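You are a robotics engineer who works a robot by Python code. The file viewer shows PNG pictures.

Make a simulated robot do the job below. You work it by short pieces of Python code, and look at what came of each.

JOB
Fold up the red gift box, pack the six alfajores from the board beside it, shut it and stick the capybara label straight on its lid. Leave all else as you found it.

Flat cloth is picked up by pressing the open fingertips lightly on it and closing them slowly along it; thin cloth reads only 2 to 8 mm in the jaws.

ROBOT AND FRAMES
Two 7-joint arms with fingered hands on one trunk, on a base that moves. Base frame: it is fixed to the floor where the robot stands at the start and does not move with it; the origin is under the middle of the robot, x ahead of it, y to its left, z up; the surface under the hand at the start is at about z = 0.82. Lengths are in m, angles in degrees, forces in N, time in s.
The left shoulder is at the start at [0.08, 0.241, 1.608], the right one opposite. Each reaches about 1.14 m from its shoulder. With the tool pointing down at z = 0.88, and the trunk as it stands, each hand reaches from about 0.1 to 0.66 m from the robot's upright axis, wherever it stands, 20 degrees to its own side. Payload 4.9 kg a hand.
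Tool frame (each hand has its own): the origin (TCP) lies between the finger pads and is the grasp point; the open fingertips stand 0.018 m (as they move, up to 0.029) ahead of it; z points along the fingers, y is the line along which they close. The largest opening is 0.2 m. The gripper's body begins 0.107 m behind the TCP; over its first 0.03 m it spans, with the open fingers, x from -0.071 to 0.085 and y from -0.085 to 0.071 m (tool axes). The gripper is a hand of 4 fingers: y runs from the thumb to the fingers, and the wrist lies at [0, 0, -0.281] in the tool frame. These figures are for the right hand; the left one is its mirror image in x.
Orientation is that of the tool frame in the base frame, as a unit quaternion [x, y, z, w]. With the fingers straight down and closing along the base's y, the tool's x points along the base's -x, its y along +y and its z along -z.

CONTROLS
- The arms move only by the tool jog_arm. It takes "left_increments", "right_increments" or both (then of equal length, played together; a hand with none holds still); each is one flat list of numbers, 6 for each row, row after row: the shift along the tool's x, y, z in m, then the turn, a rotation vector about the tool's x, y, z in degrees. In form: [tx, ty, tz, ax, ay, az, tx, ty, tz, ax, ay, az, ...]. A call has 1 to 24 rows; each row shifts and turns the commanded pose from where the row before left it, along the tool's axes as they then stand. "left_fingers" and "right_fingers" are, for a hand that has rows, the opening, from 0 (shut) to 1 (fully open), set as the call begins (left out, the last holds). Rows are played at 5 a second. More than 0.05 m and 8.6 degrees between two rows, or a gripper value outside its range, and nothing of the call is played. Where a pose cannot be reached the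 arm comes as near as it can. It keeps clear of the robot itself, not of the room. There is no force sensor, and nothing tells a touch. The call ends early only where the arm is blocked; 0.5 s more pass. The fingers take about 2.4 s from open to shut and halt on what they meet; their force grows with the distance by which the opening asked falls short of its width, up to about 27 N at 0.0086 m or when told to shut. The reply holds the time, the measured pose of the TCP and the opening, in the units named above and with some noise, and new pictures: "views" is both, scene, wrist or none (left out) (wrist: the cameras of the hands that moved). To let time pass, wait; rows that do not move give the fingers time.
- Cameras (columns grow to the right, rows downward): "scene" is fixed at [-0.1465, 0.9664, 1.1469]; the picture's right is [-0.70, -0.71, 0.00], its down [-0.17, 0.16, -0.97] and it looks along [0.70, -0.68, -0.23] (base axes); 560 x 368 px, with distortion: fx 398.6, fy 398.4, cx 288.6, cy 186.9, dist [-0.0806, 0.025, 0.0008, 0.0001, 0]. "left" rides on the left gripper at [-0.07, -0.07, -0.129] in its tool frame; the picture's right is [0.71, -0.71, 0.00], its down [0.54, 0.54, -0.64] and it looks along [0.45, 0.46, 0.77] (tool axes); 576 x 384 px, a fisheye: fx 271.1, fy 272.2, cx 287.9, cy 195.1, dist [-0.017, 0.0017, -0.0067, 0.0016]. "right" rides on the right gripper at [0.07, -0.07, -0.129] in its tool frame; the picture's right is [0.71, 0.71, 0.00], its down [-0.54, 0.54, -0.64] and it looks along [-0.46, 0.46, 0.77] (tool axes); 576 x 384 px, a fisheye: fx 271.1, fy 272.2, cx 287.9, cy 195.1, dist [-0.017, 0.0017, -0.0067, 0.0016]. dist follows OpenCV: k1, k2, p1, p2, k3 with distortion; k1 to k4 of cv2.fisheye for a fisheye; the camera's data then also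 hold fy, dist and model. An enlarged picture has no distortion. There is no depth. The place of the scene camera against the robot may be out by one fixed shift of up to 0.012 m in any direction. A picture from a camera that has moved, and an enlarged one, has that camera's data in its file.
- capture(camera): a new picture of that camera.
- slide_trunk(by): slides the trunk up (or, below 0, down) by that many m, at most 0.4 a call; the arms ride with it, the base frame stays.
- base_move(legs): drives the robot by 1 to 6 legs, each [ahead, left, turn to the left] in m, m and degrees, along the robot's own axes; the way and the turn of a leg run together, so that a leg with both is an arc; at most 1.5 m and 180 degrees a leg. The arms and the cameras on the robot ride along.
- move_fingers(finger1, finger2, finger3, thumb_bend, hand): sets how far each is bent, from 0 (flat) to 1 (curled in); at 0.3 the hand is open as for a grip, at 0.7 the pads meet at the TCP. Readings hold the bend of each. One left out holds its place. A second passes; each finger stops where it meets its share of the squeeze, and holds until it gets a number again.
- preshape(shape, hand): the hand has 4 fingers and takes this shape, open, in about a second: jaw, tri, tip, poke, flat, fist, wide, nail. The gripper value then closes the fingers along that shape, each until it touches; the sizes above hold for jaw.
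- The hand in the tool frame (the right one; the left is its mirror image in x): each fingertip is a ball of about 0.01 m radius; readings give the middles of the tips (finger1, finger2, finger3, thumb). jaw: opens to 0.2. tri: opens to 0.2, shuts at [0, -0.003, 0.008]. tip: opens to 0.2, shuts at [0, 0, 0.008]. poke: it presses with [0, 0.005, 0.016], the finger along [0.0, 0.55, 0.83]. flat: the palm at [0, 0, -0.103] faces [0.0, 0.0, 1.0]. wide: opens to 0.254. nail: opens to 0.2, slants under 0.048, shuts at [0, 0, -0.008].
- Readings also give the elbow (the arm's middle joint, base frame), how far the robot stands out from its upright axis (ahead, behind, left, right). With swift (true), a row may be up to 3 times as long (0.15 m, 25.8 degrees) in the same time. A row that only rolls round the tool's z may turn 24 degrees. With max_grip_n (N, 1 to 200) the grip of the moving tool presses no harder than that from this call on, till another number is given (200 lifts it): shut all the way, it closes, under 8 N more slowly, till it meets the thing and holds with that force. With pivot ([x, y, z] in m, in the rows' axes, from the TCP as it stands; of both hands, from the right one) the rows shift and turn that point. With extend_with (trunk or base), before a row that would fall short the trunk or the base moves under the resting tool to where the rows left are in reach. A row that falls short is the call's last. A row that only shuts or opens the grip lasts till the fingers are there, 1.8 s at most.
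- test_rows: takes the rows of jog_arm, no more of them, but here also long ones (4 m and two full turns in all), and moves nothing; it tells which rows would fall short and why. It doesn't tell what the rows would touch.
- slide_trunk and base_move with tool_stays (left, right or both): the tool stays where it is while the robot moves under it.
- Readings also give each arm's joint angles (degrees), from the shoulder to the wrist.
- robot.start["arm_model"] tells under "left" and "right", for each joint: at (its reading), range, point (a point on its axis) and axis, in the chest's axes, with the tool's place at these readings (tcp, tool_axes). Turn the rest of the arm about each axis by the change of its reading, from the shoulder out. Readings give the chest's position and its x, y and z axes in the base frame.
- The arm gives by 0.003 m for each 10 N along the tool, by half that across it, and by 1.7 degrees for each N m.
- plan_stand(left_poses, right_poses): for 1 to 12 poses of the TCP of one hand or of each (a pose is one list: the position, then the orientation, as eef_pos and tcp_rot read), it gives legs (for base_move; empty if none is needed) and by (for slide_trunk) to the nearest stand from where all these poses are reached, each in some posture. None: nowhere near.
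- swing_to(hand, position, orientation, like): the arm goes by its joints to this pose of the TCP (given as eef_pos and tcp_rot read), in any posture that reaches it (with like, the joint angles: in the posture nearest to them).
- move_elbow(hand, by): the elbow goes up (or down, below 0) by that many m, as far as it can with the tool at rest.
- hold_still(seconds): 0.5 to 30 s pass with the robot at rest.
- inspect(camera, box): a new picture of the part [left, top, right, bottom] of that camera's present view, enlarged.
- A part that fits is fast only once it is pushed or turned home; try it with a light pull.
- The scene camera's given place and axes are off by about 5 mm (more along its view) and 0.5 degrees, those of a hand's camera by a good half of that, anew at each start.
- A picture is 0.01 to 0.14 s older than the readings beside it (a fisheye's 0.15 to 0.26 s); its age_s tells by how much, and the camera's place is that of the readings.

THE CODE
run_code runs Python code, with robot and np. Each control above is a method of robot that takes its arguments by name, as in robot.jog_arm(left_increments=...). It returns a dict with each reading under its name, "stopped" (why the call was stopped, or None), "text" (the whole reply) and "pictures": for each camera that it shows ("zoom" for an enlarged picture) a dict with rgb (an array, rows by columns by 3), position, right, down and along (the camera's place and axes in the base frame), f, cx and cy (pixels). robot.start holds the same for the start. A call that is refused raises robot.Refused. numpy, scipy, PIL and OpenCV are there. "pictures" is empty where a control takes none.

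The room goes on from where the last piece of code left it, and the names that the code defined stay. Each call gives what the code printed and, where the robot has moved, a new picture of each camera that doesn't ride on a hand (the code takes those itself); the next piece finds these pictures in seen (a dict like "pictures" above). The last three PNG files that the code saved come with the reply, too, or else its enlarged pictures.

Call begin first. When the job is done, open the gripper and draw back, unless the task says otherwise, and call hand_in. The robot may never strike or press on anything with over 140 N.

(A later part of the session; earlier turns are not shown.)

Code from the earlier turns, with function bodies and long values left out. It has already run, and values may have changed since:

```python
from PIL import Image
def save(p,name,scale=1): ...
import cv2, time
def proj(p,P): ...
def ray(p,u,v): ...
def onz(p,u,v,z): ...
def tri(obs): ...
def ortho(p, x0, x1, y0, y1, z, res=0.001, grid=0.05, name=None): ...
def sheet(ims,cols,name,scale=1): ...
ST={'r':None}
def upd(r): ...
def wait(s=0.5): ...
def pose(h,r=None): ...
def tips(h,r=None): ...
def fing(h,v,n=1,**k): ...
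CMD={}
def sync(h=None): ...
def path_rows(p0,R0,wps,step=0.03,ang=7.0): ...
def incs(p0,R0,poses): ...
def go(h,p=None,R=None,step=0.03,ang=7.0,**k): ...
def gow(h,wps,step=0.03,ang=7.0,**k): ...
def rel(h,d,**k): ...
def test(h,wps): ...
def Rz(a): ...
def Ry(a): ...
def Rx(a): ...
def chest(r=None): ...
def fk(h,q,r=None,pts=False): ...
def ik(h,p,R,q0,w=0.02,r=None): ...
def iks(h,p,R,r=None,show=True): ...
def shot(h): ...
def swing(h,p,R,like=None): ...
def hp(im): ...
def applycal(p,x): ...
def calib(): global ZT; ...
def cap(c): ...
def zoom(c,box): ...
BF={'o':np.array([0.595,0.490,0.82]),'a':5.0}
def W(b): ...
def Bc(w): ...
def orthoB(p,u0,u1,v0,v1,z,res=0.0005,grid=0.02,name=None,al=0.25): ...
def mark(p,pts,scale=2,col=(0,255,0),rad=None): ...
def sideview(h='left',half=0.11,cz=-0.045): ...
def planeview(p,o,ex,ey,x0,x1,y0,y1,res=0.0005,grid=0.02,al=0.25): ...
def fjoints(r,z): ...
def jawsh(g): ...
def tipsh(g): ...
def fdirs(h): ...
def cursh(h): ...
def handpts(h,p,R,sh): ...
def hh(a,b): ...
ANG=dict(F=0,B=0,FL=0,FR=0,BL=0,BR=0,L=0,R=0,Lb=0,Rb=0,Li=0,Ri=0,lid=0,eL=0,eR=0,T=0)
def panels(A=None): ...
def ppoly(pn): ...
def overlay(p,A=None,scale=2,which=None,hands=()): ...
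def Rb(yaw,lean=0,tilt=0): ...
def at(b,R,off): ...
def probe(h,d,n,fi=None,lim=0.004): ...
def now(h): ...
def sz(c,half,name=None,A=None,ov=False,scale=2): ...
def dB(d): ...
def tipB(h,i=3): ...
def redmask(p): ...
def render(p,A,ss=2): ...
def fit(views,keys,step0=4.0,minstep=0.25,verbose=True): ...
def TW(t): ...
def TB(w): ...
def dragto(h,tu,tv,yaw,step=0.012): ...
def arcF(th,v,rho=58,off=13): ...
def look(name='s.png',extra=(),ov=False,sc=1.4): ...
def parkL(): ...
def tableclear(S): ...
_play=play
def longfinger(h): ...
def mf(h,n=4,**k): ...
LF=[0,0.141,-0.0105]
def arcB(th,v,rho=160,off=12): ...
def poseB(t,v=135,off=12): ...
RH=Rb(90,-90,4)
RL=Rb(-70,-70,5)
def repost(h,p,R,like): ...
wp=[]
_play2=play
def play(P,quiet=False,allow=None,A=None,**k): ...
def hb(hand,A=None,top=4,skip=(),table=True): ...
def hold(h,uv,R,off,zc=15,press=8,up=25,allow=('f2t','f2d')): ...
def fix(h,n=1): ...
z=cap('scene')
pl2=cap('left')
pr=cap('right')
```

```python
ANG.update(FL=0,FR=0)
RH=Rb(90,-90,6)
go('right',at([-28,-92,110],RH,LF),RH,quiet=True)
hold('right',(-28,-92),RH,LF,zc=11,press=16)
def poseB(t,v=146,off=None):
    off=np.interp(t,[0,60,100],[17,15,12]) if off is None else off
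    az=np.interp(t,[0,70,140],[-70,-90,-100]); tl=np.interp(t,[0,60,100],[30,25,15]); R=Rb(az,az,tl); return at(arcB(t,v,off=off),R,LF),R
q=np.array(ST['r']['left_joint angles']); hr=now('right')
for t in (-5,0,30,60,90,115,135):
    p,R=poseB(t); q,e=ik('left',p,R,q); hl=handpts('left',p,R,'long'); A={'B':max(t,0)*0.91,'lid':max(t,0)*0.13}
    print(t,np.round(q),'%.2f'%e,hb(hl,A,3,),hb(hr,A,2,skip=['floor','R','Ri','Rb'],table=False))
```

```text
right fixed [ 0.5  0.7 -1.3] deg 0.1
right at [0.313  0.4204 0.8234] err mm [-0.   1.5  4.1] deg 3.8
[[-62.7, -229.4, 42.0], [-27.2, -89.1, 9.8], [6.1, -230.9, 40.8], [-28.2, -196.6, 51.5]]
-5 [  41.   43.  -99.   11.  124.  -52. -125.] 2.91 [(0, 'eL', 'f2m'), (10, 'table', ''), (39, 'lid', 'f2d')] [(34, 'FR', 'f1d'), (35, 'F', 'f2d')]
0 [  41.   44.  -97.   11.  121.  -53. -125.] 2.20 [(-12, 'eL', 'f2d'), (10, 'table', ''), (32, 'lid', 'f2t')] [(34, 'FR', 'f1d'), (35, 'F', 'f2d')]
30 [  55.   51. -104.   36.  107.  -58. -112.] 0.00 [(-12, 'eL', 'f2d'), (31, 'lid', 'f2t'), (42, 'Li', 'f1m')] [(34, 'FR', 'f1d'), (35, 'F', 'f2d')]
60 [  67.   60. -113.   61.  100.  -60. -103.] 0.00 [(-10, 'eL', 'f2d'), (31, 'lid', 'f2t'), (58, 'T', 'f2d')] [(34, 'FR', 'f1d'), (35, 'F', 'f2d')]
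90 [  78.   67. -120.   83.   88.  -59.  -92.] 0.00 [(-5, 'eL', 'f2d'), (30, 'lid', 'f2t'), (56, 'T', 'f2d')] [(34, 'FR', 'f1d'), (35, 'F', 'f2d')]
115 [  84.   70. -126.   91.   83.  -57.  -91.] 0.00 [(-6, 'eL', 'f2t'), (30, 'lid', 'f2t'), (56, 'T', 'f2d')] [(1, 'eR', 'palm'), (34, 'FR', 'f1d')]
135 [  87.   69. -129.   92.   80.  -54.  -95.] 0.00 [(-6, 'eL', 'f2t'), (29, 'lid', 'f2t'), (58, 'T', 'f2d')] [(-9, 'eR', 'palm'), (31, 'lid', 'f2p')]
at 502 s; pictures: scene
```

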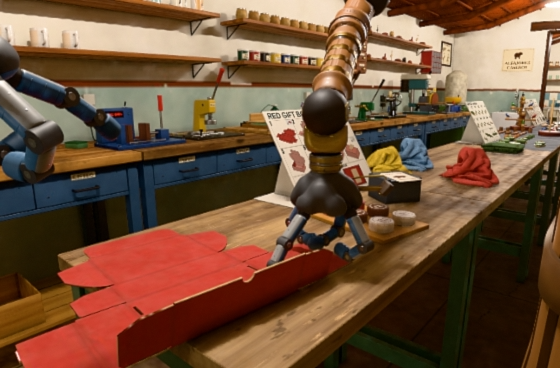

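```python
r=upd(robot.slide_trunk(by=-0.12,tool_stays='both')); print(r['text'])
wait(.5)
for h in('left','right'): print(pose(h)[0]-CMD[h][0], np.degrees((pose(h)[1]*CMD[h][1].inv()).magnitude()))
print(np.round(Bc(tips('right'))*1000,1))
```

```text
time: 504.9
left_eef_pos: [0.3015, 0.9021, 1.0406]
left_tcp_rot: [0.966, 0.192, -0.041, 0.168]
left_finger_gap: 0.0342
left_shape: fingers
left_bend: [0.75, 0.01, 0.75, 0.99]
left_fingertips: [[-0.0338, 0.0003, -0.0388], [-0.0001, 0.1401, -0.01], [0.0352, -0.0002, -0.0385], [-0.0002, 0.0346, -0.0494]]
left_joint angles: [106.9, 74.6, -107.3, 123.6, 87.0, -80.6, -54.9]
left_elbow: [-0.0998, 1.0652, 1.3596]
right_eef_pos: [0.312, 0.4234, 0.824]
right_tcp_rot: [0.014, 1.0, -0.019, 0.001]
right_finger_gap: 0.0341
right_shape: fingers
right_bend: [0.75, 0.0, 0.75, 1.0]
right_fingertips: [[0.0346, 0.0008, -0.0387], [-0.0012, 0.1408, -0.0108], [-0.0342, -0.0003, -0.0374], [0.0003, 0.0334, -0.0494]]
right_joint angles: [17.1, 71.2, -135.0, 116.4, 50.0, -64.8, 33.5]
right_elbow: [0.4747, 0.1164, 1.3184]
trunk travel left (down, up): [-0.507, 0.333]
robot x, y, heading: [-0.0374, 0.405, 5.1]
stands out: [0.576, 0.3, 0.749, 0.413]
chest position: [-0.0353, 0.4101, 1.4911]
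chest axes: [[0.9963, 0.0863, -0.0021], [-0.0863, 0.9963, -0.0019], [0.002, 0.0021, 1.0]]
[-0.0043 -0.0014  0.0004] 0.11406791281647842
[0.0004 0.004  0.0049] 3.7228381521160543
[[ -62.4 -226.8   42.7]
 [ -26.9  -88.1    9.3]
 [   6.4 -228.3   41.7]
 [ -28.  -194.    52.2]]
at 505 s; pictures: scene
```

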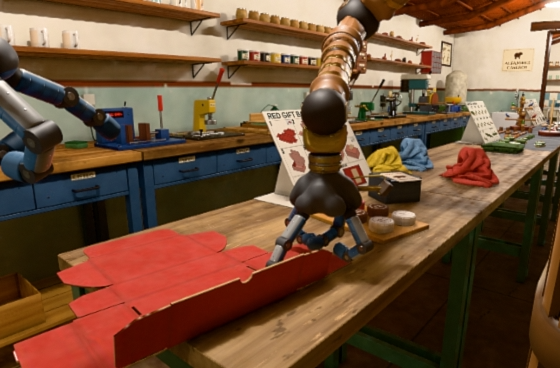

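```python
sync('left')
p,R=poseB(-7,215); 
gow('left',[(p+np.array([0,0,0.16]),R),(p,R)]); fix('left'); print(ST['r']['left_joint angles'])
go('left',*poseB(-7,148),step=0.012); print(tipB('left',1))
gow('left',[poseB(t) for t in range(0,61,10)],step=0.012,allow=['f2'],A={'B':30})
wait(.5); ANG.update(B=52,lid=6)
z=cap('scene'); fit([z,cap('right')],['B','lid','u','v','a']); Image.fromarray(overlay(z)).save('a.png')
```

```text
left at [0.5483 0.9733 0.7027] err mm [ 1.5  2.  -2.8] deg 0.1
left fixed [-0.  -0.4 -1.2] deg 0.4
[59.6, 48.4, -89.1, 34.2, 96.3, -63.6, -111.0]
left at [0.545  0.9035 0.7074] err mm [-0.1 -0.8  1.9] deg 0.4
[231.3 147.1 -34.7]
left at [0.5158 0.9164 0.8855] err mm [ 0.3 -0.   2. ] deg 0.3
box [0.3505 0.6538 0.82  ] yaw -1.45 {'B': -3.0, 'lid': 3.0}
at 517 s; pictures: scene, a.png
```

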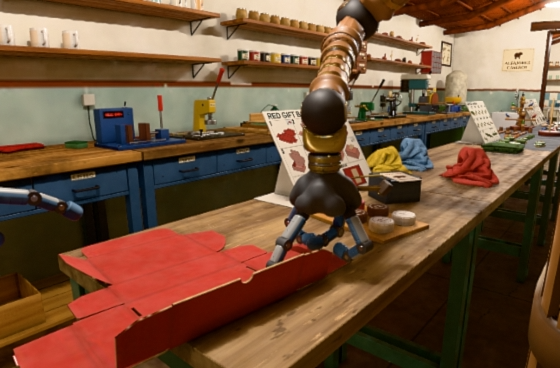

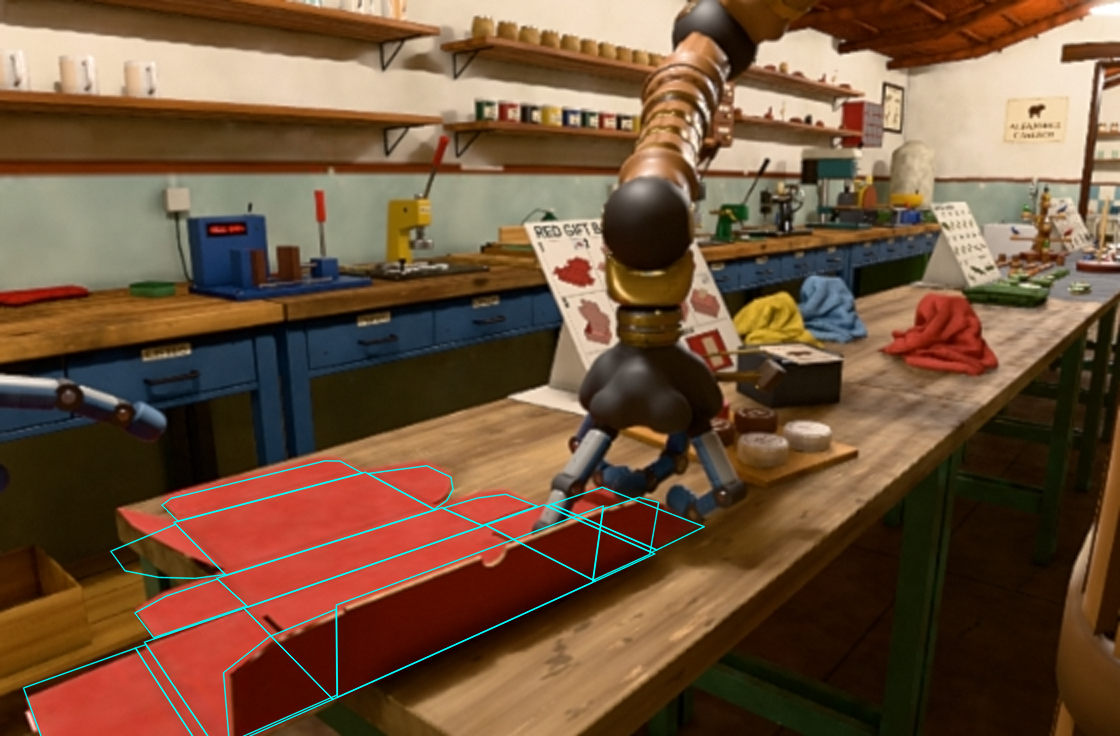

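```python
ANG.update(B=0,lid=0,eL=25)
z=cap('scene'); fit([z,cap('right'),cap('left')],['eL','F','u','v','a'])
def poseB(t,v=92,off=None):
    off=np.interp(t,[0,60,100],[15,13,12]) if off is None else off
    az=np.interp(t,[0,70,140],[-75,-90,-100]); tl=np.interp(t,[0,60,100],[28,22,12]); R=Rb(az,az,tl); return at(arcB(t,v,off=off),R,LF),R
R0=poseB(0)[1]
for b in [(235,200,10),(235,150,13),(235,130,17),(234,110,28)]:
    print(b,hb(handpts('left',at(b,R0,LF),R0,'long')))
q=np.array(ST['r']['left_joint angles']); hr=now('right')
for t in (19,30,60,90,115,135):
    p,R=poseB(t); q,e=ik('left',p,R,q); hl=handpts('left',p,R,'long'); A={'B':max(t,0)*0.91,'lid':max(t,0)*0.13}
    print(t,np.round(q),'%.2f'%e,hb(hl,A,4,),hb(hr,A,2,skip=['floor','R','Ri','Rb'],table=False))
```

```text
box [0.35   0.6541 0.82  ] yaw -1.28 {'eL': 36.5, 'F': 85.2}
(235, 200, 10) [(41, 'eL', 'f2t'), (54, 'Li', 'f1m'), (67, 'table', ''), (83, 'lid', 'f2t')]
(235, 150, 13) [(1, 'eL', 'f2d'), (20, 'table', ''), (29, 'Li', 'f1m'), (34, 'lid', 'f2t')]
(235, 130, 17) [(-14, 'eL', 'f2d'), (8, 'table', ''), (17, 'lid', 'f2t'), (27, 'Li', 'f1m')]
(234, 110, 28) [(2, 'eL', 'f2m'), (15, 'lid', 'f2t'), (18, 'table', ''), (25, 'Li', 'f1m')]
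19 [  67.   54. -101.   67.   87.  -64.  -87.] 0.00 [(-14, 'eL', 'f2d'), (-14, 'lid', 'f2d'), (23, 'BL', 'f1m'), (30, 'table', '')] [(30, 'F', 'f2d'), (33, 'FR', 'f1d')]
30 [  69.   56. -102.   73.   86.  -66.  -85.] 0.00 [(-14, 'eL', 'f2d'), (-14, 'lid', 'f2d'), (27, 'BL', 'f1m'), (37, 'T', 'f2d')] [(30, 'F', 'f2d'), (33, 'FR', 'f1d')]
60 [  76.   62. -105.   87.   85.  -71.  -82.] 0.00 [(-11, 'eL', 'f2d'), (-11, 'lid', 'f2d'), (27, 'T', 'f2d'), (55, 'BL', 'f1d')] [(30, 'F', 'f2d'), (33, 'FR', 'f1d')]
90 [  84.   68. -109.  104.   78.  -74.  -76.] 0.00 [(-6, 'lid', 'f2d'), (-5, 'eL', 'f2d'), (22, 'T', 'f2m'), (78, 'B', 'f2t')] [(30, 'F', 'f2d'), (33, 'FR', 'f1d')]
115 [  90.   70. -114.  112.   74.  -73.  -76.] 0.00 [(-6, 'lid', 'f2t'), (-1, 'eL', 'f2d'), (29, 'T', 'f2d'), (78, 'B', 'f2t')] [(2, 'eR', 'palm'), (30, 'F', 'f2d')]
135 [  94.   70. -119.  114.   71.  -71.  -80.] 0.00 [(-6, 'lid', 'f2t'), (0, 'eL', 'f2d'), (35, 'T', 'f2d'), (60, 'F', 'f2t')] [(-11, 'eR', 'palm'), (30, 'F', 'f2d')]
at 517 s; pictures: none, as the robot has not moved
```

```python
gow('left',[(at([235,215,90],R0,LF),R0),(at([235,200,12],R0,LF),R0)]); fix('left')
gow('left',[(at(b,R0,LF),R0) for b in [(235,150,13),(235,132,15),(234,112,26)]]+[poseB(19)],step=0.008,allow=['f2'])
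wait(.3); z1=cap('scene')
gow('left',[poseB(t) for t in range(30,61,10)],step=0.012,allow=['f2'],A={'B':40})
wait(.5); ANG.update(B=52,lid=6)
z=cap('scene'); fit([z,cap('right')],['B','lid','u','v','a']); sheet([cv2.resize(z1['rgb'],None,fx=1.5,fy=1.5),overlay(z,None,1.5)],2,'a.png')
```

```text
left at [0.5618 0.9649 0.7578] err mm [ 0.8 -0.   1.3] deg 0.2
left fixed [0.4 0.8 0.9] deg 0.2
left at [0.5634 0.862  0.7893] err mm [0.9 0.8 0.8] deg 0.3
Traceback (most recent call last):
  File "code57", line 4, in <module>
    wait(.3); z1=cap('scene')
    ~~~~^^^^
  File "code6", line 7, in wait
    def wait(s=0.5): return upd(robot.hold_still(seconds=s))
                                ~~~~~~~~~~~~~~~~^^^^^^^^^^^
Refused: 0.3 is not a number from 0.5 to 30
at 524 s; pictures: scene
```

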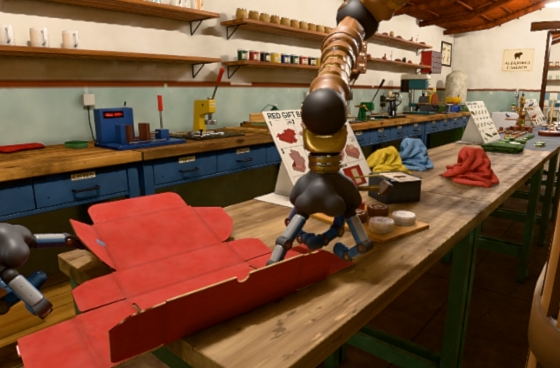

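```python
gow('left',[poseB(t) for t in (28,36,45)],step=0.012,allow=['f2'],A={'B':35})
wait(.5); ANG.update(B=38,lid=6)
z=cap('scene'); pr=cap('right'); fit([z,pr],['B','lid','u','v','a']); sheet([overlay(pr,None,1.5),overlay(z,None,1.5)],2,'a.png')
```

```text
left at [0.5405 0.8671 0.8607] err mm [-0.3  0.6  1.5] deg 0.5
box [0.3494 0.651  0.82  ] yaw -2.95 {'B': 41.0, 'lid': 5.5}
at 528 s; pictures: scene, a.png
```

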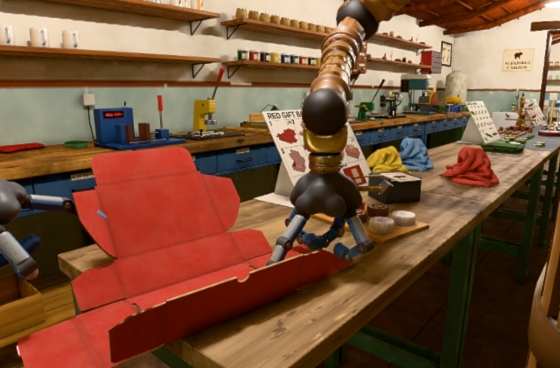

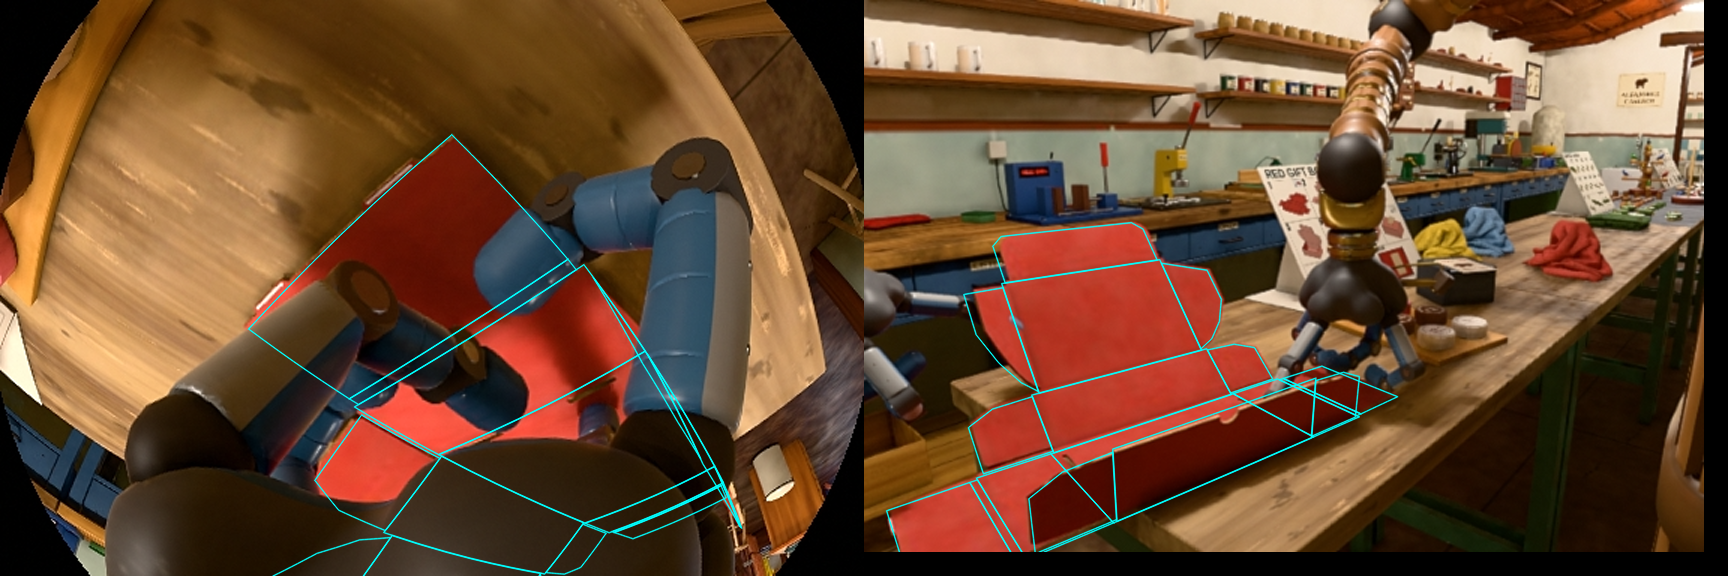

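```python
ims=[]
for seq in ((55,65,75,85,95),(105,115,122),(128,133)):
    gow('left',[poseB(t) for t in seq],step=0.012,allow='all')
    wait(.5); ANG.update(B=seq[-1]-9,lid=15)
    z=cap('scene'); pr=cap('right'); fit([z,pr],['B','lid','u','v','a','eR']); ims.append(overlay(z,None,1.5))
    if abs(BF['a']+2.95)>6: break
sheet(ims+[overlay(pr,None,1.5)],2,'a.png')
```

```text
left at [0.4426 0.8736 0.9394] err mm [ 0.1  0.5 -0. ] deg 0.5
box [0.35  0.652 0.82 ] yaw -2.20 {'B': 84.0, 'lid': 14.0, 'eR': -0.5}
left at [0.3759 0.8781 0.9265] err mm [-0.7  0.4  2.5] deg 0.3
box [0.3477 0.6521 0.82  ] yaw -1.87 {'B': 107.8, 'lid': 18.5, 'eR': 4.2}
left at [0.3525 0.8776 0.9104] err mm [ 1.5 -0.5  3.3] deg 0.8
box [0.3438 0.6569 0.82  ] yaw 1.80 {'B': 120.0, 'lid': 11.0, 'eR': -2.2}
at 539 s; pictures: scene, a.png
```

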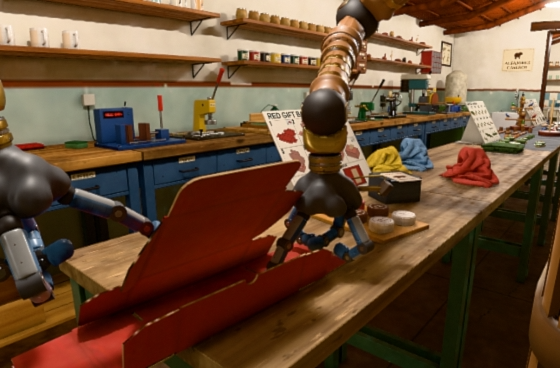

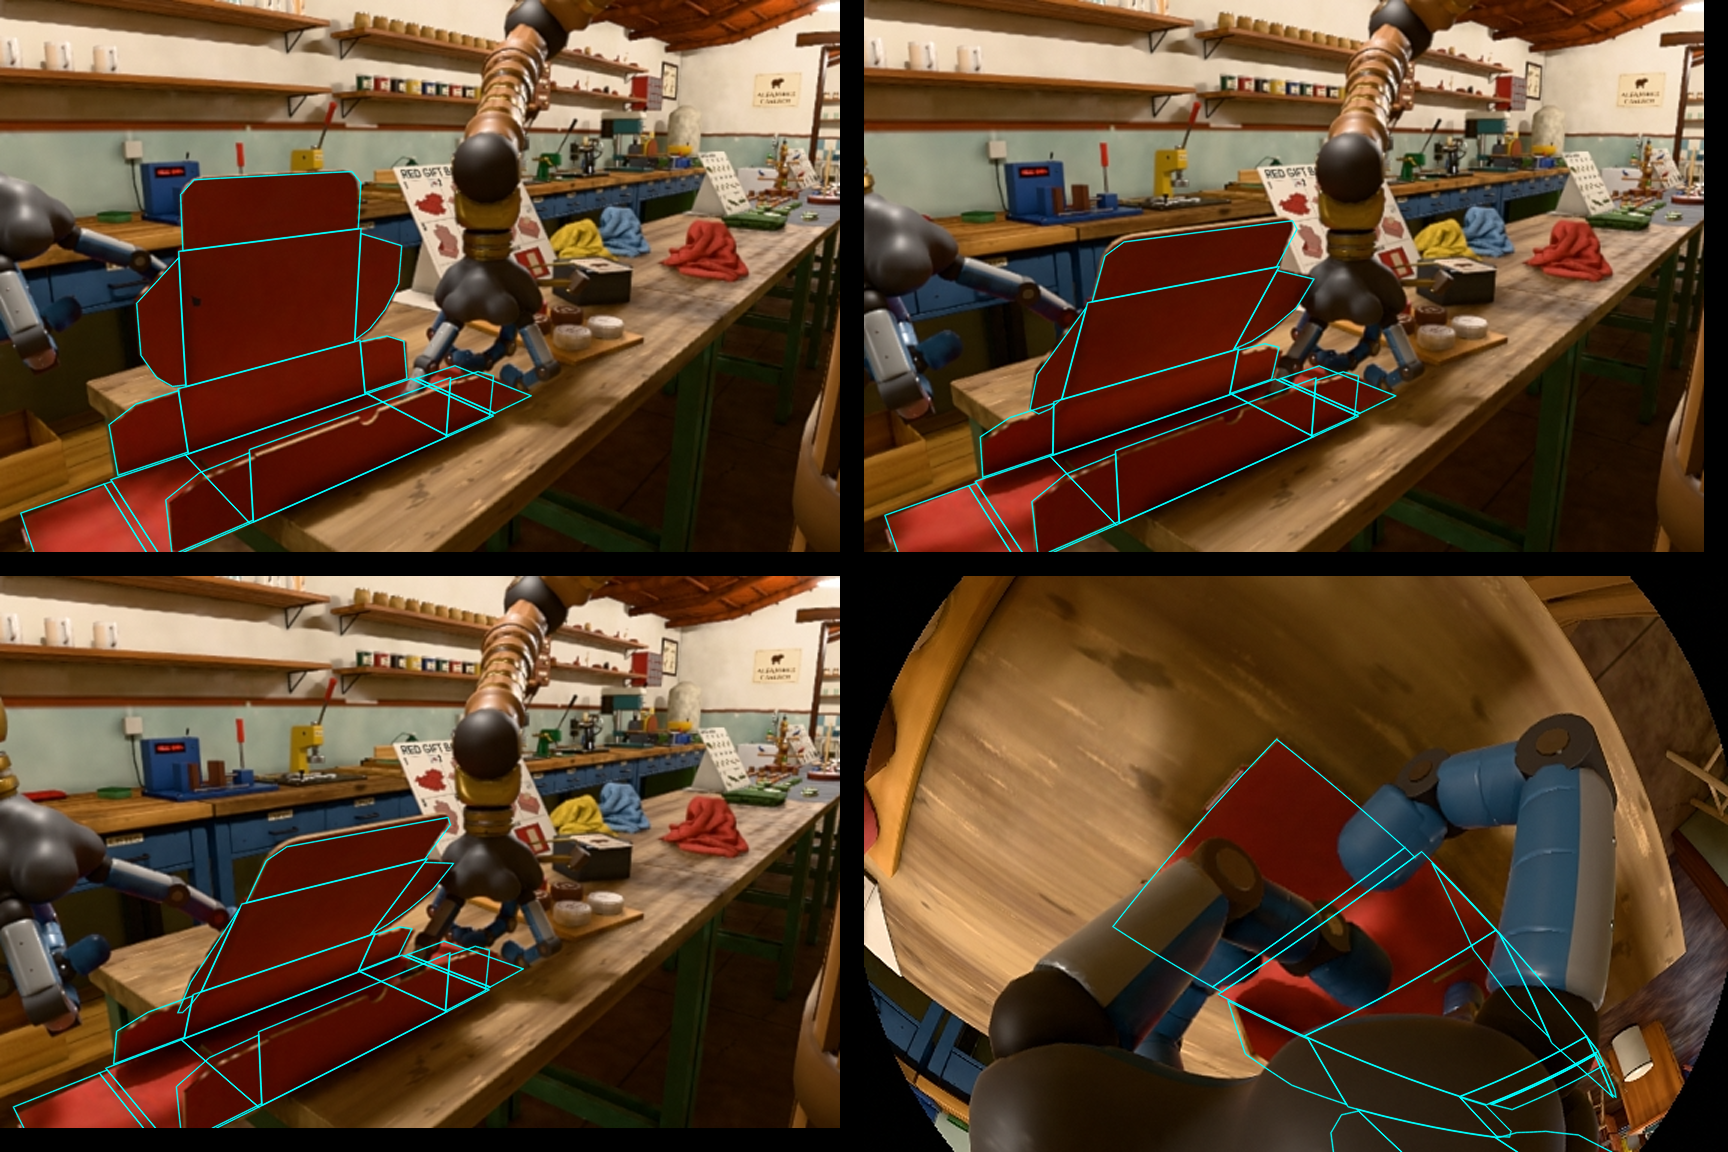

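```python
gow('left',[poseB(t) for t in (125,115,105,95,85,75,68)],step=0.012,allow='all')
wait(1); ANG.update(B=87,lid=0,eR=0)
z=cap('scene'); pr=cap('right'); pl=cap('left'); fit([z,pr,pl],['B','lid','u','v','a','eR','eL','F'])
sheet([overlay(p,None,1.5) for p in(z,pl)],2,'a.png')
```

```text
left at [0.4834 0.8827 0.9094] err mm [0.7 0.4 2.4] deg 0.3
box [0.3429 0.6554 0.82  ] yaw 1.55 {'B': 90.8, 'lid': 0.8, 'eR': -5.0, 'eL': 37.8, 'F': 79.8}
at 545 s; pictures: scene, a.png
```

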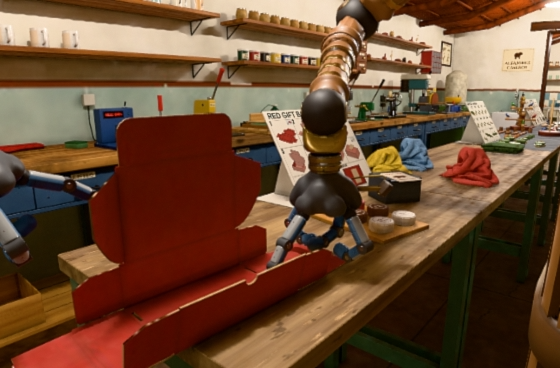

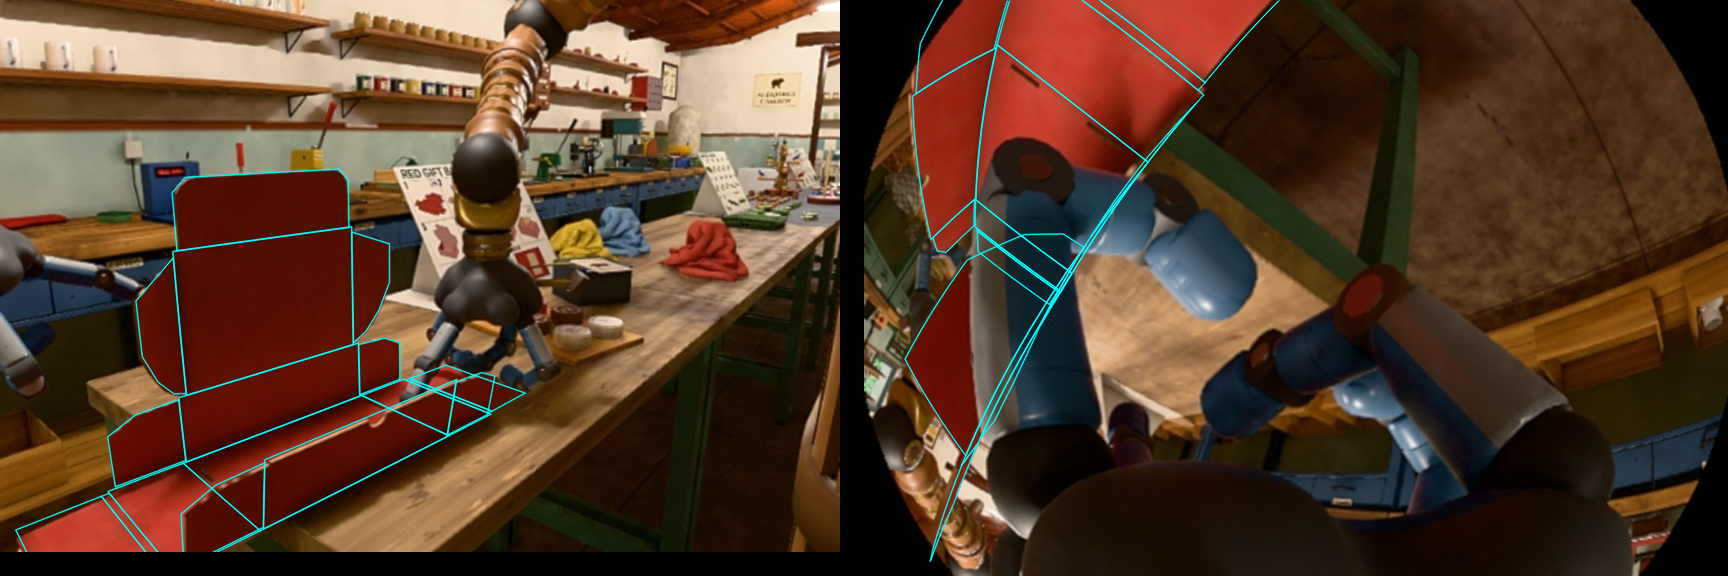

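```python
rel('left',dB([0,130,30]),quiet=True)
robot.preshape(shape='wide',hand='left'); wait(1.5)
RV=Rb(-45,-90,25)
go('left',W([0.0,0.30,0.13]),RV); wait(.5)
def meas(keys,cams=('scene','left','right'),name='a.png',show=(0,1),step0=4.0,sc=1.5):
    wait(.5); ps=[cap(c) for c in cams]; fit(ps,keys,step0=step0); sheet([overlay(ps[i],None,sc) for i in show],2,name); return ps
ps=meas(['F','B','lid','u','v','a'])
wait(25)
ps=meas(['F','B','lid'])
```

```text
left at [0.3341 0.9544 0.9507] err mm [-0.7 -0.9  0.7] deg 0.3
box [0.3418 0.6568 0.82  ] yaw 2.22 {'F': 81.0, 'B': 92.8, 'lid': -2.2}
box [0.3418 0.6568 0.82  ] yaw 2.22 {'F': 81.0, 'B': 92.8, 'lid': -2.2}
at 578 s; pictures: scene, a.png
```

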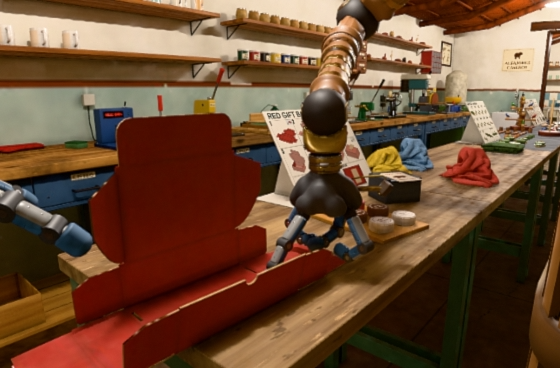

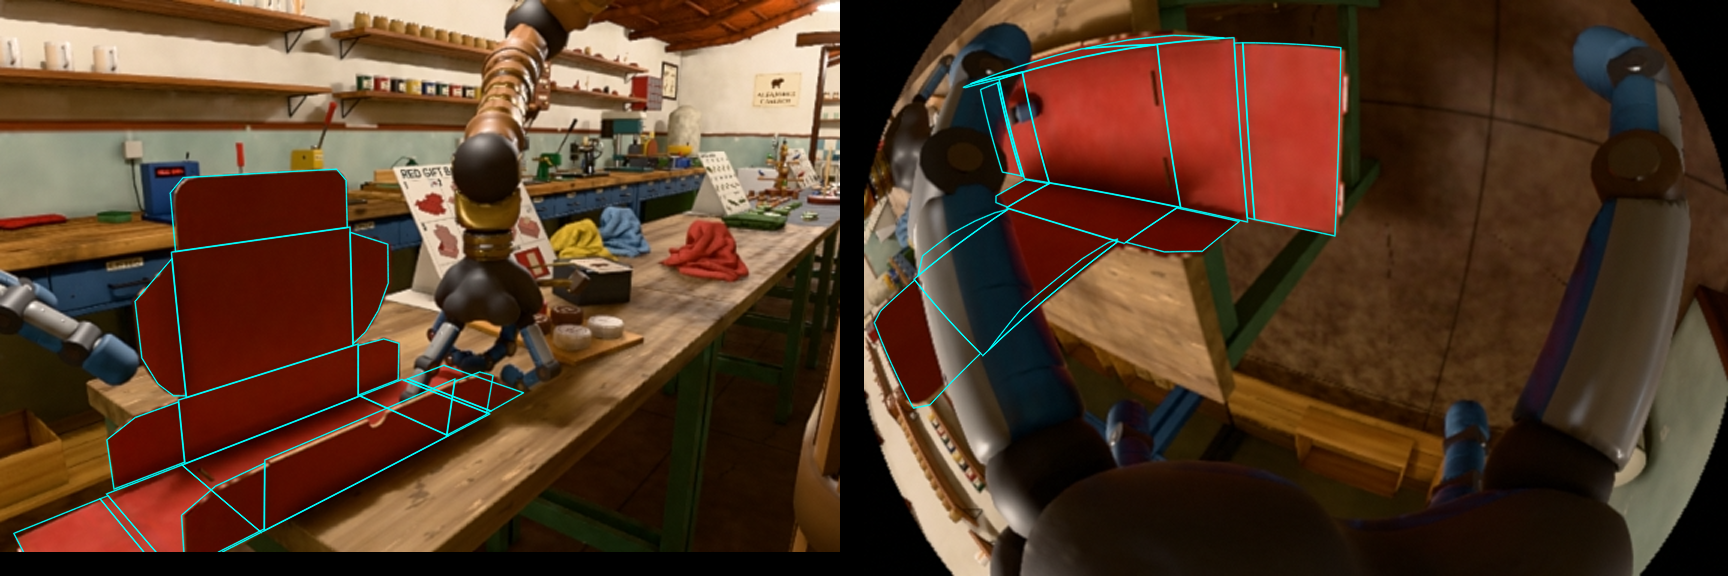

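```python
ANG.update(F=80,B=91.5,lid=-1,eR=-2)
rel('right',[0,0,0.03],quiet=True,allow='all'); sync('right'); rel('right',dB([-30,-30,90]),quiet=True)
go('left',W([-0.05,0.36,0.2]),Rb(-45,-90,10),quiet=True)
r=upd(robot.base_move(legs=[[-0.13,0.06,0]],tool_stays='both')); print(r['robot x, y, heading'],r['stopped'])
r=upd(robot.slide_trunk(by=0.06,tool_stays='both')); wait(.5); sync()
print(ST['r']['left_joint angles'],ST['r']['right_joint angles'],ST['r']['chest position'])
longfinger('left'); mf('left',finger2=0.0); mf('left',thumb_bend=1.0)
RH=Rb(50,230,24); RL=Rb(-50,-50,8)
hr=handpts('right',at([20,-25,11],RH,LF),RH,'long')
for t in(80,100,126):
    hl=handpts('left',at(arcF(t,30,57,11),RL,LF),RL,'long'); print(t,hh(hl,hr),hb(hl,{'F':t},3),hb(hr,{'F':t},3,skip=['floor']))
```

```text
[-0.1745, 0.4548, 5.2] None
[87.0, 84.4, -117.6, 106.9, 85.8, -62.2, -27.7] [27.7, 82.3, -132.6, 117.9, 61.0, -63.5, 17.7] [-0.1674, 0.4583, 1.5458]
left [0.75, 0.05, 0.75, 1.0] [[-0.0333, -0.0002, -0.0373], [0.0009, 0.1401, -0.01], [0.0337, 0.0, -0.0392], [0.0003, 0.0348, -0.0485]]
left 1 [0.75, 0.05, 0.75, 1.0] [[-0.0333, -0.0002, -0.0373], [0.0009, 0.1401, -0.01], [0.0337, 0.0, -0.0392], [0.0003, 0.0348, -0.0485]]
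left 1 [0.75, 0.05, 0.75, 1.0] [[-0.0333, -0.0002, -0.0373], [0.0009, 0.1401, -0.01], [0.0337, 0.0, -0.0392], [0.0003, 0.0348, -0.0485]]
80 (73, 'f2d', 'f1m') [(-2, 'F', 'f2d'), (35, 'FL', 'f3m'), (45, 'table', '')] [(1, 'F', 'f1d'), (1, 'table', ''), (14, 'T', 'wrist')]
100 (77, 'f2d', 'f1m') [(-1, 'F', 'f2t'), (36, 'FL', 'f3m'), (46, 'floor', 'f2t')] [(1, 'table', ''), (8, 'F', 'f4d'), (11, 'FR', 'f4d')]
126 (68, 'f2t', 'f2m') [(-1, 'F', 'f2t'), (35, 'FL', 'f3m'), (41, 'floor', 'f2t')] [(1, 'table', ''), (14, 'T', 'wrist'), (16, 'F', 'f4d')]
at 600 s; pictures: scene
```

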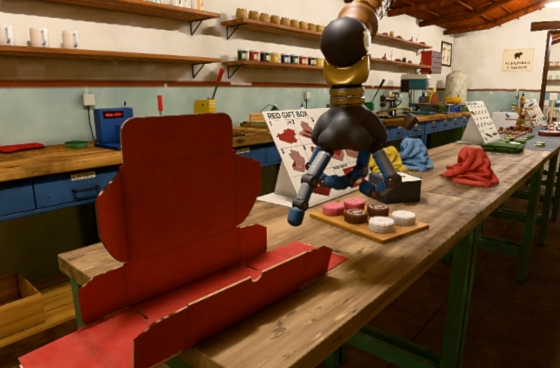

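```python
ps=meas(['u','v','a','F','B','lid'],show=(0,2))
for az,tl,u in[(50,27,5),(60,28,5),(70,28,5),(70,30,10),(60,30,0),(80,30,5)]:
    RH=Rb(az,az+180,tl); hr=handpts('right',at([u,-25,11],RH,LF),RH,'long')
    print(az,tl,u,[hb(hr,{'F':t},3,skip=['floor'],table=False) for t in(80,126)])
```

```text
box [0.3441 0.6489 0.82  ] yaw 4.22 {'F': 83.5, 'B': 91.5, 'lid': 1.0}
50 27 5 [[(12, 'T', 'wrist'), (13, 'F', 'f1d'), (24, 'FR', 'f4d')], [(12, 'T', 'wrist'), (21, 'F', 'f2m'), (22, 'FR', 'f3d')]]
60 28 5 [[(9, 'F', 'f1d'), (9, 'T', 'wrist'), (15, 'FR', 'f1d')], [(9, 'T', 'wrist'), (22, 'F', 'f4d'), (26, 'FR', 'f4d')]]
70 28 5 [[(4, 'eR', 'f3m'), (7, 'F', 'f1d'), (10, 'FR', 'f1d')], [(4, 'eR', 'f3m'), (10, 'T', 'wrist'), (15, 'lid', 'palm')]]
70 30 10 [[(-3, 'eR', 'f3m'), (2, 'T', 'wrist'), (8, 'lid', 'palm')], [(-3, 'eR', 'f3m'), (2, 'T', 'wrist'), (8, 'lid', 'palm')]]
60 30 0 [[(9, 'T', 'wrist'), (14, 'F', 'f1d'), (20, 'FR', 'f1d')], [(9, 'T', 'wrist'), (19, 'F', 'f2m'), (29, 'lid', 'palm')]]
80 30 5 [[(-12, 'eR', 'f3p'), (1, 'lid', 'palm'), (8, 'T', 'wrist')], [(-12, 'eR', 'f3p'), (1, 'lid', 'palm'), (8, 'T', 'wrist')]]
at 601 s; pictures: scene, a.png
```

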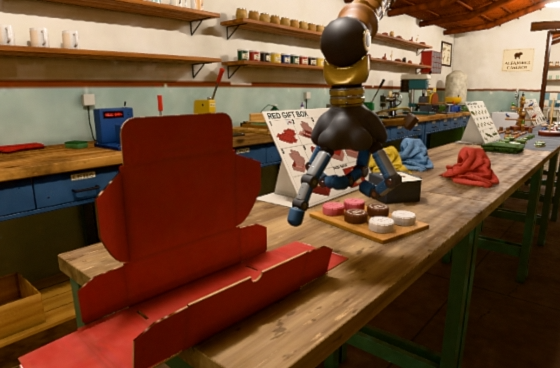

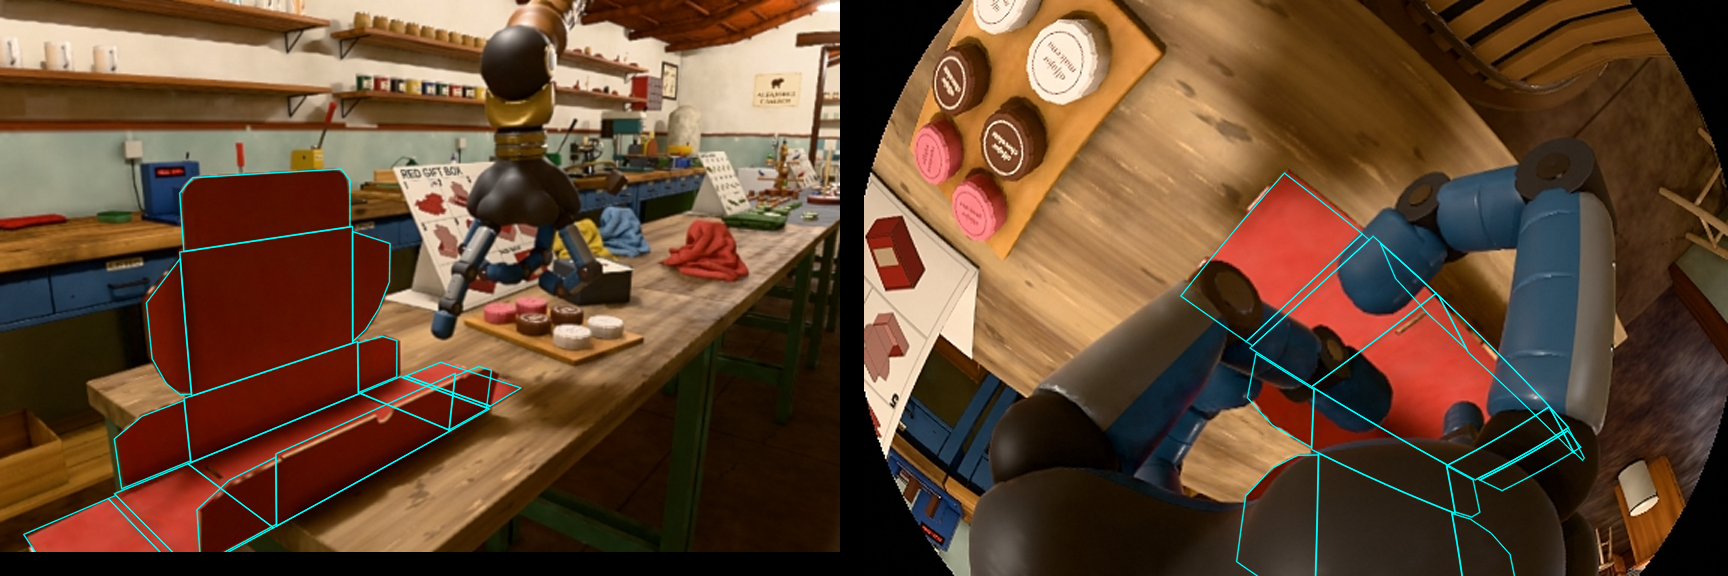

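```python
def camzoom(h,P,rad):
    p=cap(h); u=proj(p,P); s=rad*p['f']/np.linalg.norm(P-p['position']); s=max(s,32)
    return zoom(h,[max(0,u[0]-s),max(0,u[1]-s),min(576,u[0]+s),min(384,u[1]+s)])
def campose(h,R,target,dist,updeg=15):
    """TCP so that the hand camera sees target at dist, updeg above its axis (between the fingers)"""
    s=1 if h=='right' else -1
    al=np.array([-0.457*s,0.457,0.766]);dn=np.array([-0.542*s,0.542,-0.643]);t=np.radians(updeg)
    d=R.apply(al*np.cos(t)-dn*np.sin(t)); return np.array(target)-d*dist-R.apply([0.07*s,-0.07,-0.129])
robot.preshape(shape='wide',hand='left'); wait(2)
RV=Rb(-45,-90,35)
go('left',campose('left',RV,W([-0.075,0.182,0.035]),0.33),RV); wait(.5)
z=camzoom('left',W([-0.075,0.182,0.035]),0.06); z2=camzoom('left',W([0.075,0.182,0.035]),0.06)
eu=dB([1000,0,0]);ev=dB([0,1000,0]);ez=np.array([0,0,1.])
sheet([planeview(z,W([0,0.182,0]),-eu,-ez,0.03,0.12,-0.08,0.02,res=0.0002,grid=0.01),planeview(z2,W([0,0.182,0]),-eu,-ez,-0.12,-0.03,-0.08,0.02,res=0.0002,grid=0.01),overlay(z,None,1)],3,'a.png')
```

```text
left at [0.2065 0.9196 0.9947] err mm [-0.8  0.4  0.4] deg 0.3
at 606 s; pictures: scene, a.png
```

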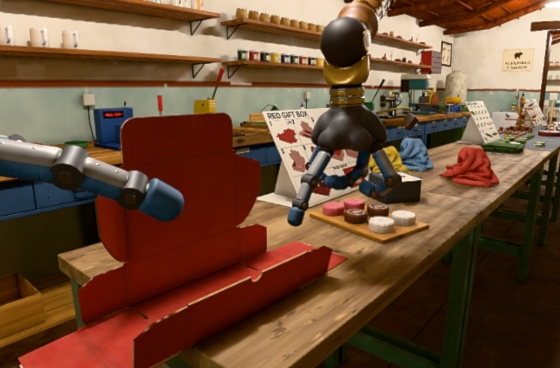

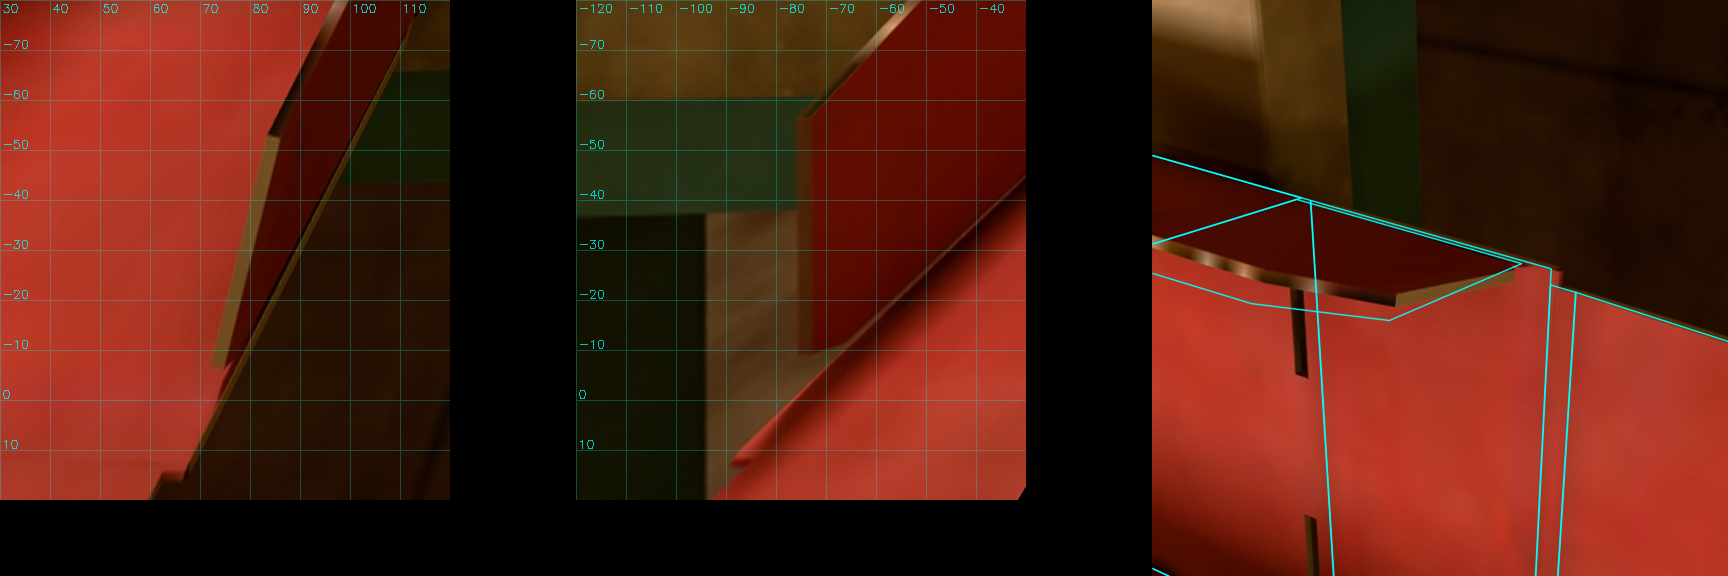

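```python
ANG.update(F=76,B=90.3,lid=0)
def longfinger(h):
    robot.preshape(shape='poke',hand=h); wait(2)
    mf(h,finger2=0.0); mf(h,thumb_bend=1.0)
go('left',W([-0.16,0.32,0.16]),Rb(-50,-50,8),quiet=True)
longfinger('left')
RH=Rb(55,235,28)
gow('right',[(at([-10,-40,130],RH,LF),RH)],quiet=True)
hold('right',(3,-25),RH,LF,zc=12,press=6)
RL=Rb(-50,-50,8)
gow('left',[(at([-140,60,110],RL,LF),RL),(at(arcF(76,30,57,30),RL,LF),RL)]); fix('left'); print(ST['r']['left_joint angles'])
gow('left',[(at(arcF(t,30,57,11),RL,LF),RL) for t in (78,90,100,110,118,123)],step=0.008,allow=['f2t','f2d'],A={'F':125}); wait(.5)
print(tipB('left',1),tipB('right',1)); ANG['F']=122
ps=meas(['u','v','a','F'],show=(0,1))
```

```text
left 4 [0.75, 0.24, 0.75, 0.81] [[-0.0341, 0.0001, -0.0386], [0.0002, 0.1192, -0.002], [0.0336, -0.0007, -0.0394], [0.0, -0.0006, 0.0077]]
left 3 [0.75, 0.1, 0.75, 0.99] [[-0.0341, 0.0001, -0.0386], [0.0005, 0.1389, -0.0098], [0.0336, -0.0007, -0.0394], [-0.0001, 0.034, -0.0494]]
right fixed [0.3 0.6 0.4] deg 0.3
right at [0.2853 0.5152 0.8859] err mm [2.6 2.2 3. ] deg 1.9
[[-86.4, -94.5, 100.3], [5.2, -24.6, 12.9], [-31.2, -135.6, 99.6], [-38.8, -86.6, 95.5]]
left at [0.127  0.7693 0.839 ] err mm [-1.   0.1 -0.5] deg 0.4
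left fixed [ 1.  -0.5 -1.8] deg 0.4
[94.7, 60.4, -146.7, 122.4, 30.0, -61.5, 5.3]
left at [0.1937 0.7741 0.8447] err mm [ 1.2  0.1 -0.6] deg 0.5
[-54.   34.5  54.9] [  5.9 -23.4  12.7]
box [0.3459 0.6518 0.82  ] yaw 2.88 {'F': 147.0}
at 632 s; pictures: scene, a.png
```

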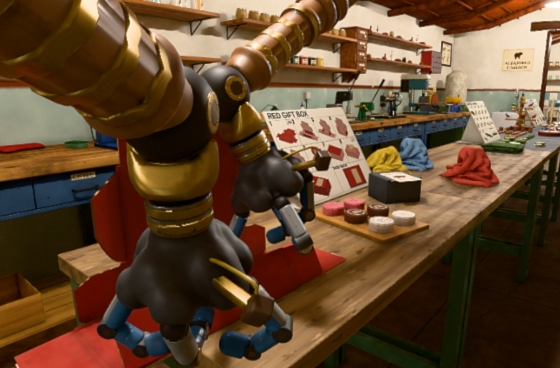

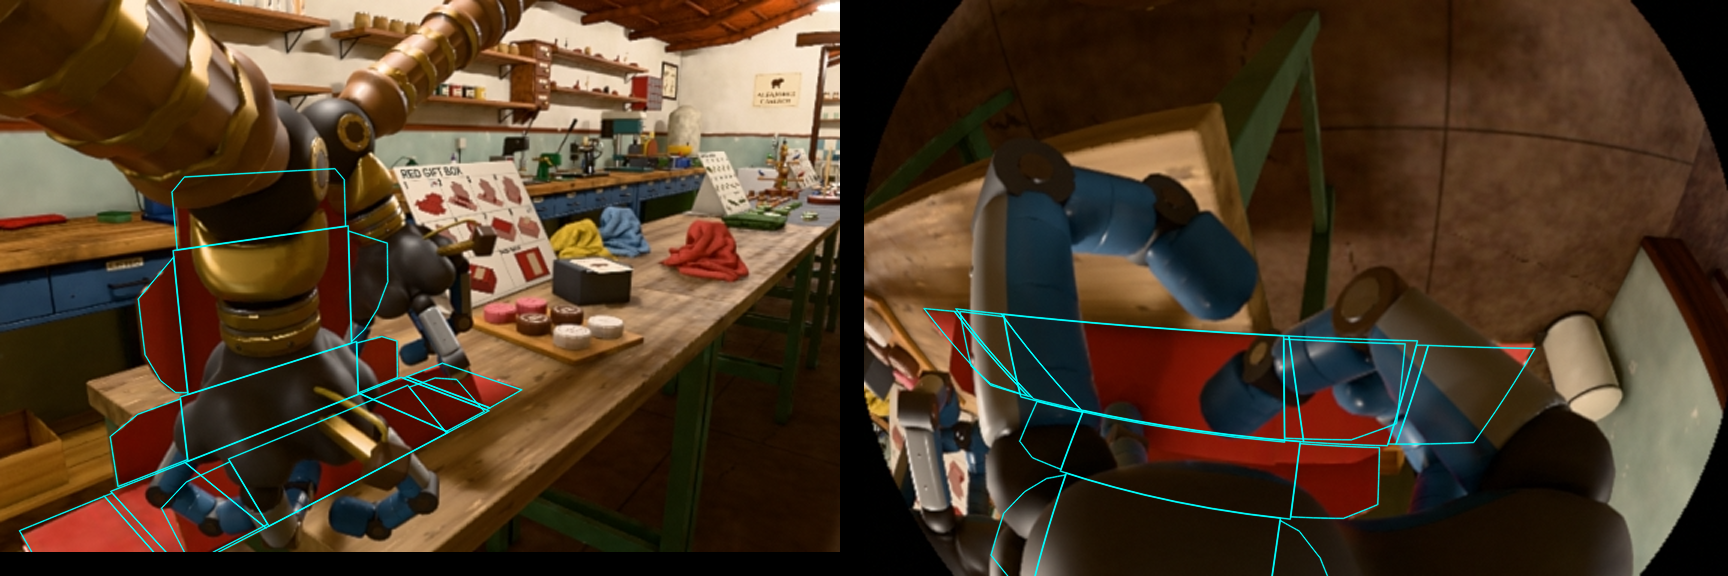

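```python
ANG['F']=90
gow('left',[(at(arcF(t,30,57,14),RL,LF),RL) for t in (112,100,88,76)]+[(at([-120,70,110],RL,LF),RL)],step=0.01,allow='all')
RV=Rb(-45,-90,35)
go('left',W([-0.16,0.32,0.16]),Rb(-50,-50,8),quiet=True)
robot.preshape(shape='wide',hand='left'); wait(2)
go('left',campose('left',RV,W([-0.06,0.182,0.035]),0.33),RV); wait(.5)
ps=meas(['u','v','a'],show=(0,1),name='b.png')
def sideF():
    eu=dB([1000,0,0]);ez=np.array([0,0,1.])
    z=camzoom('left',W([-0.075,0.182,0.035]),0.06); z2=camzoom('left',W([0.075,0.182,0.035]),0.06)
    sheet([planeview(z,W([0,0.182,0]),-eu,-ez,0.03,0.12,-0.08,0.02,res=0.0002,grid=0.01),planeview(z2,W([0,0.182,0]),-eu,-ez,-0.12,-0.03,-0.08,0.02,res=0.0002,grid=0.01)],2,'a.png')
sideF()
```

```text
left at [0.126  0.8131 0.8987] err mm [-0.1 -1.6 -1.3] deg 0.5
left at [0.2321 0.9273 0.9932] err mm [ 1.7  1.4 -1.1] deg 0.4
box [0.3454 0.652  0.82  ] yaw 2.88 {}
at 644 s; pictures: scene, b.png, a.png
```

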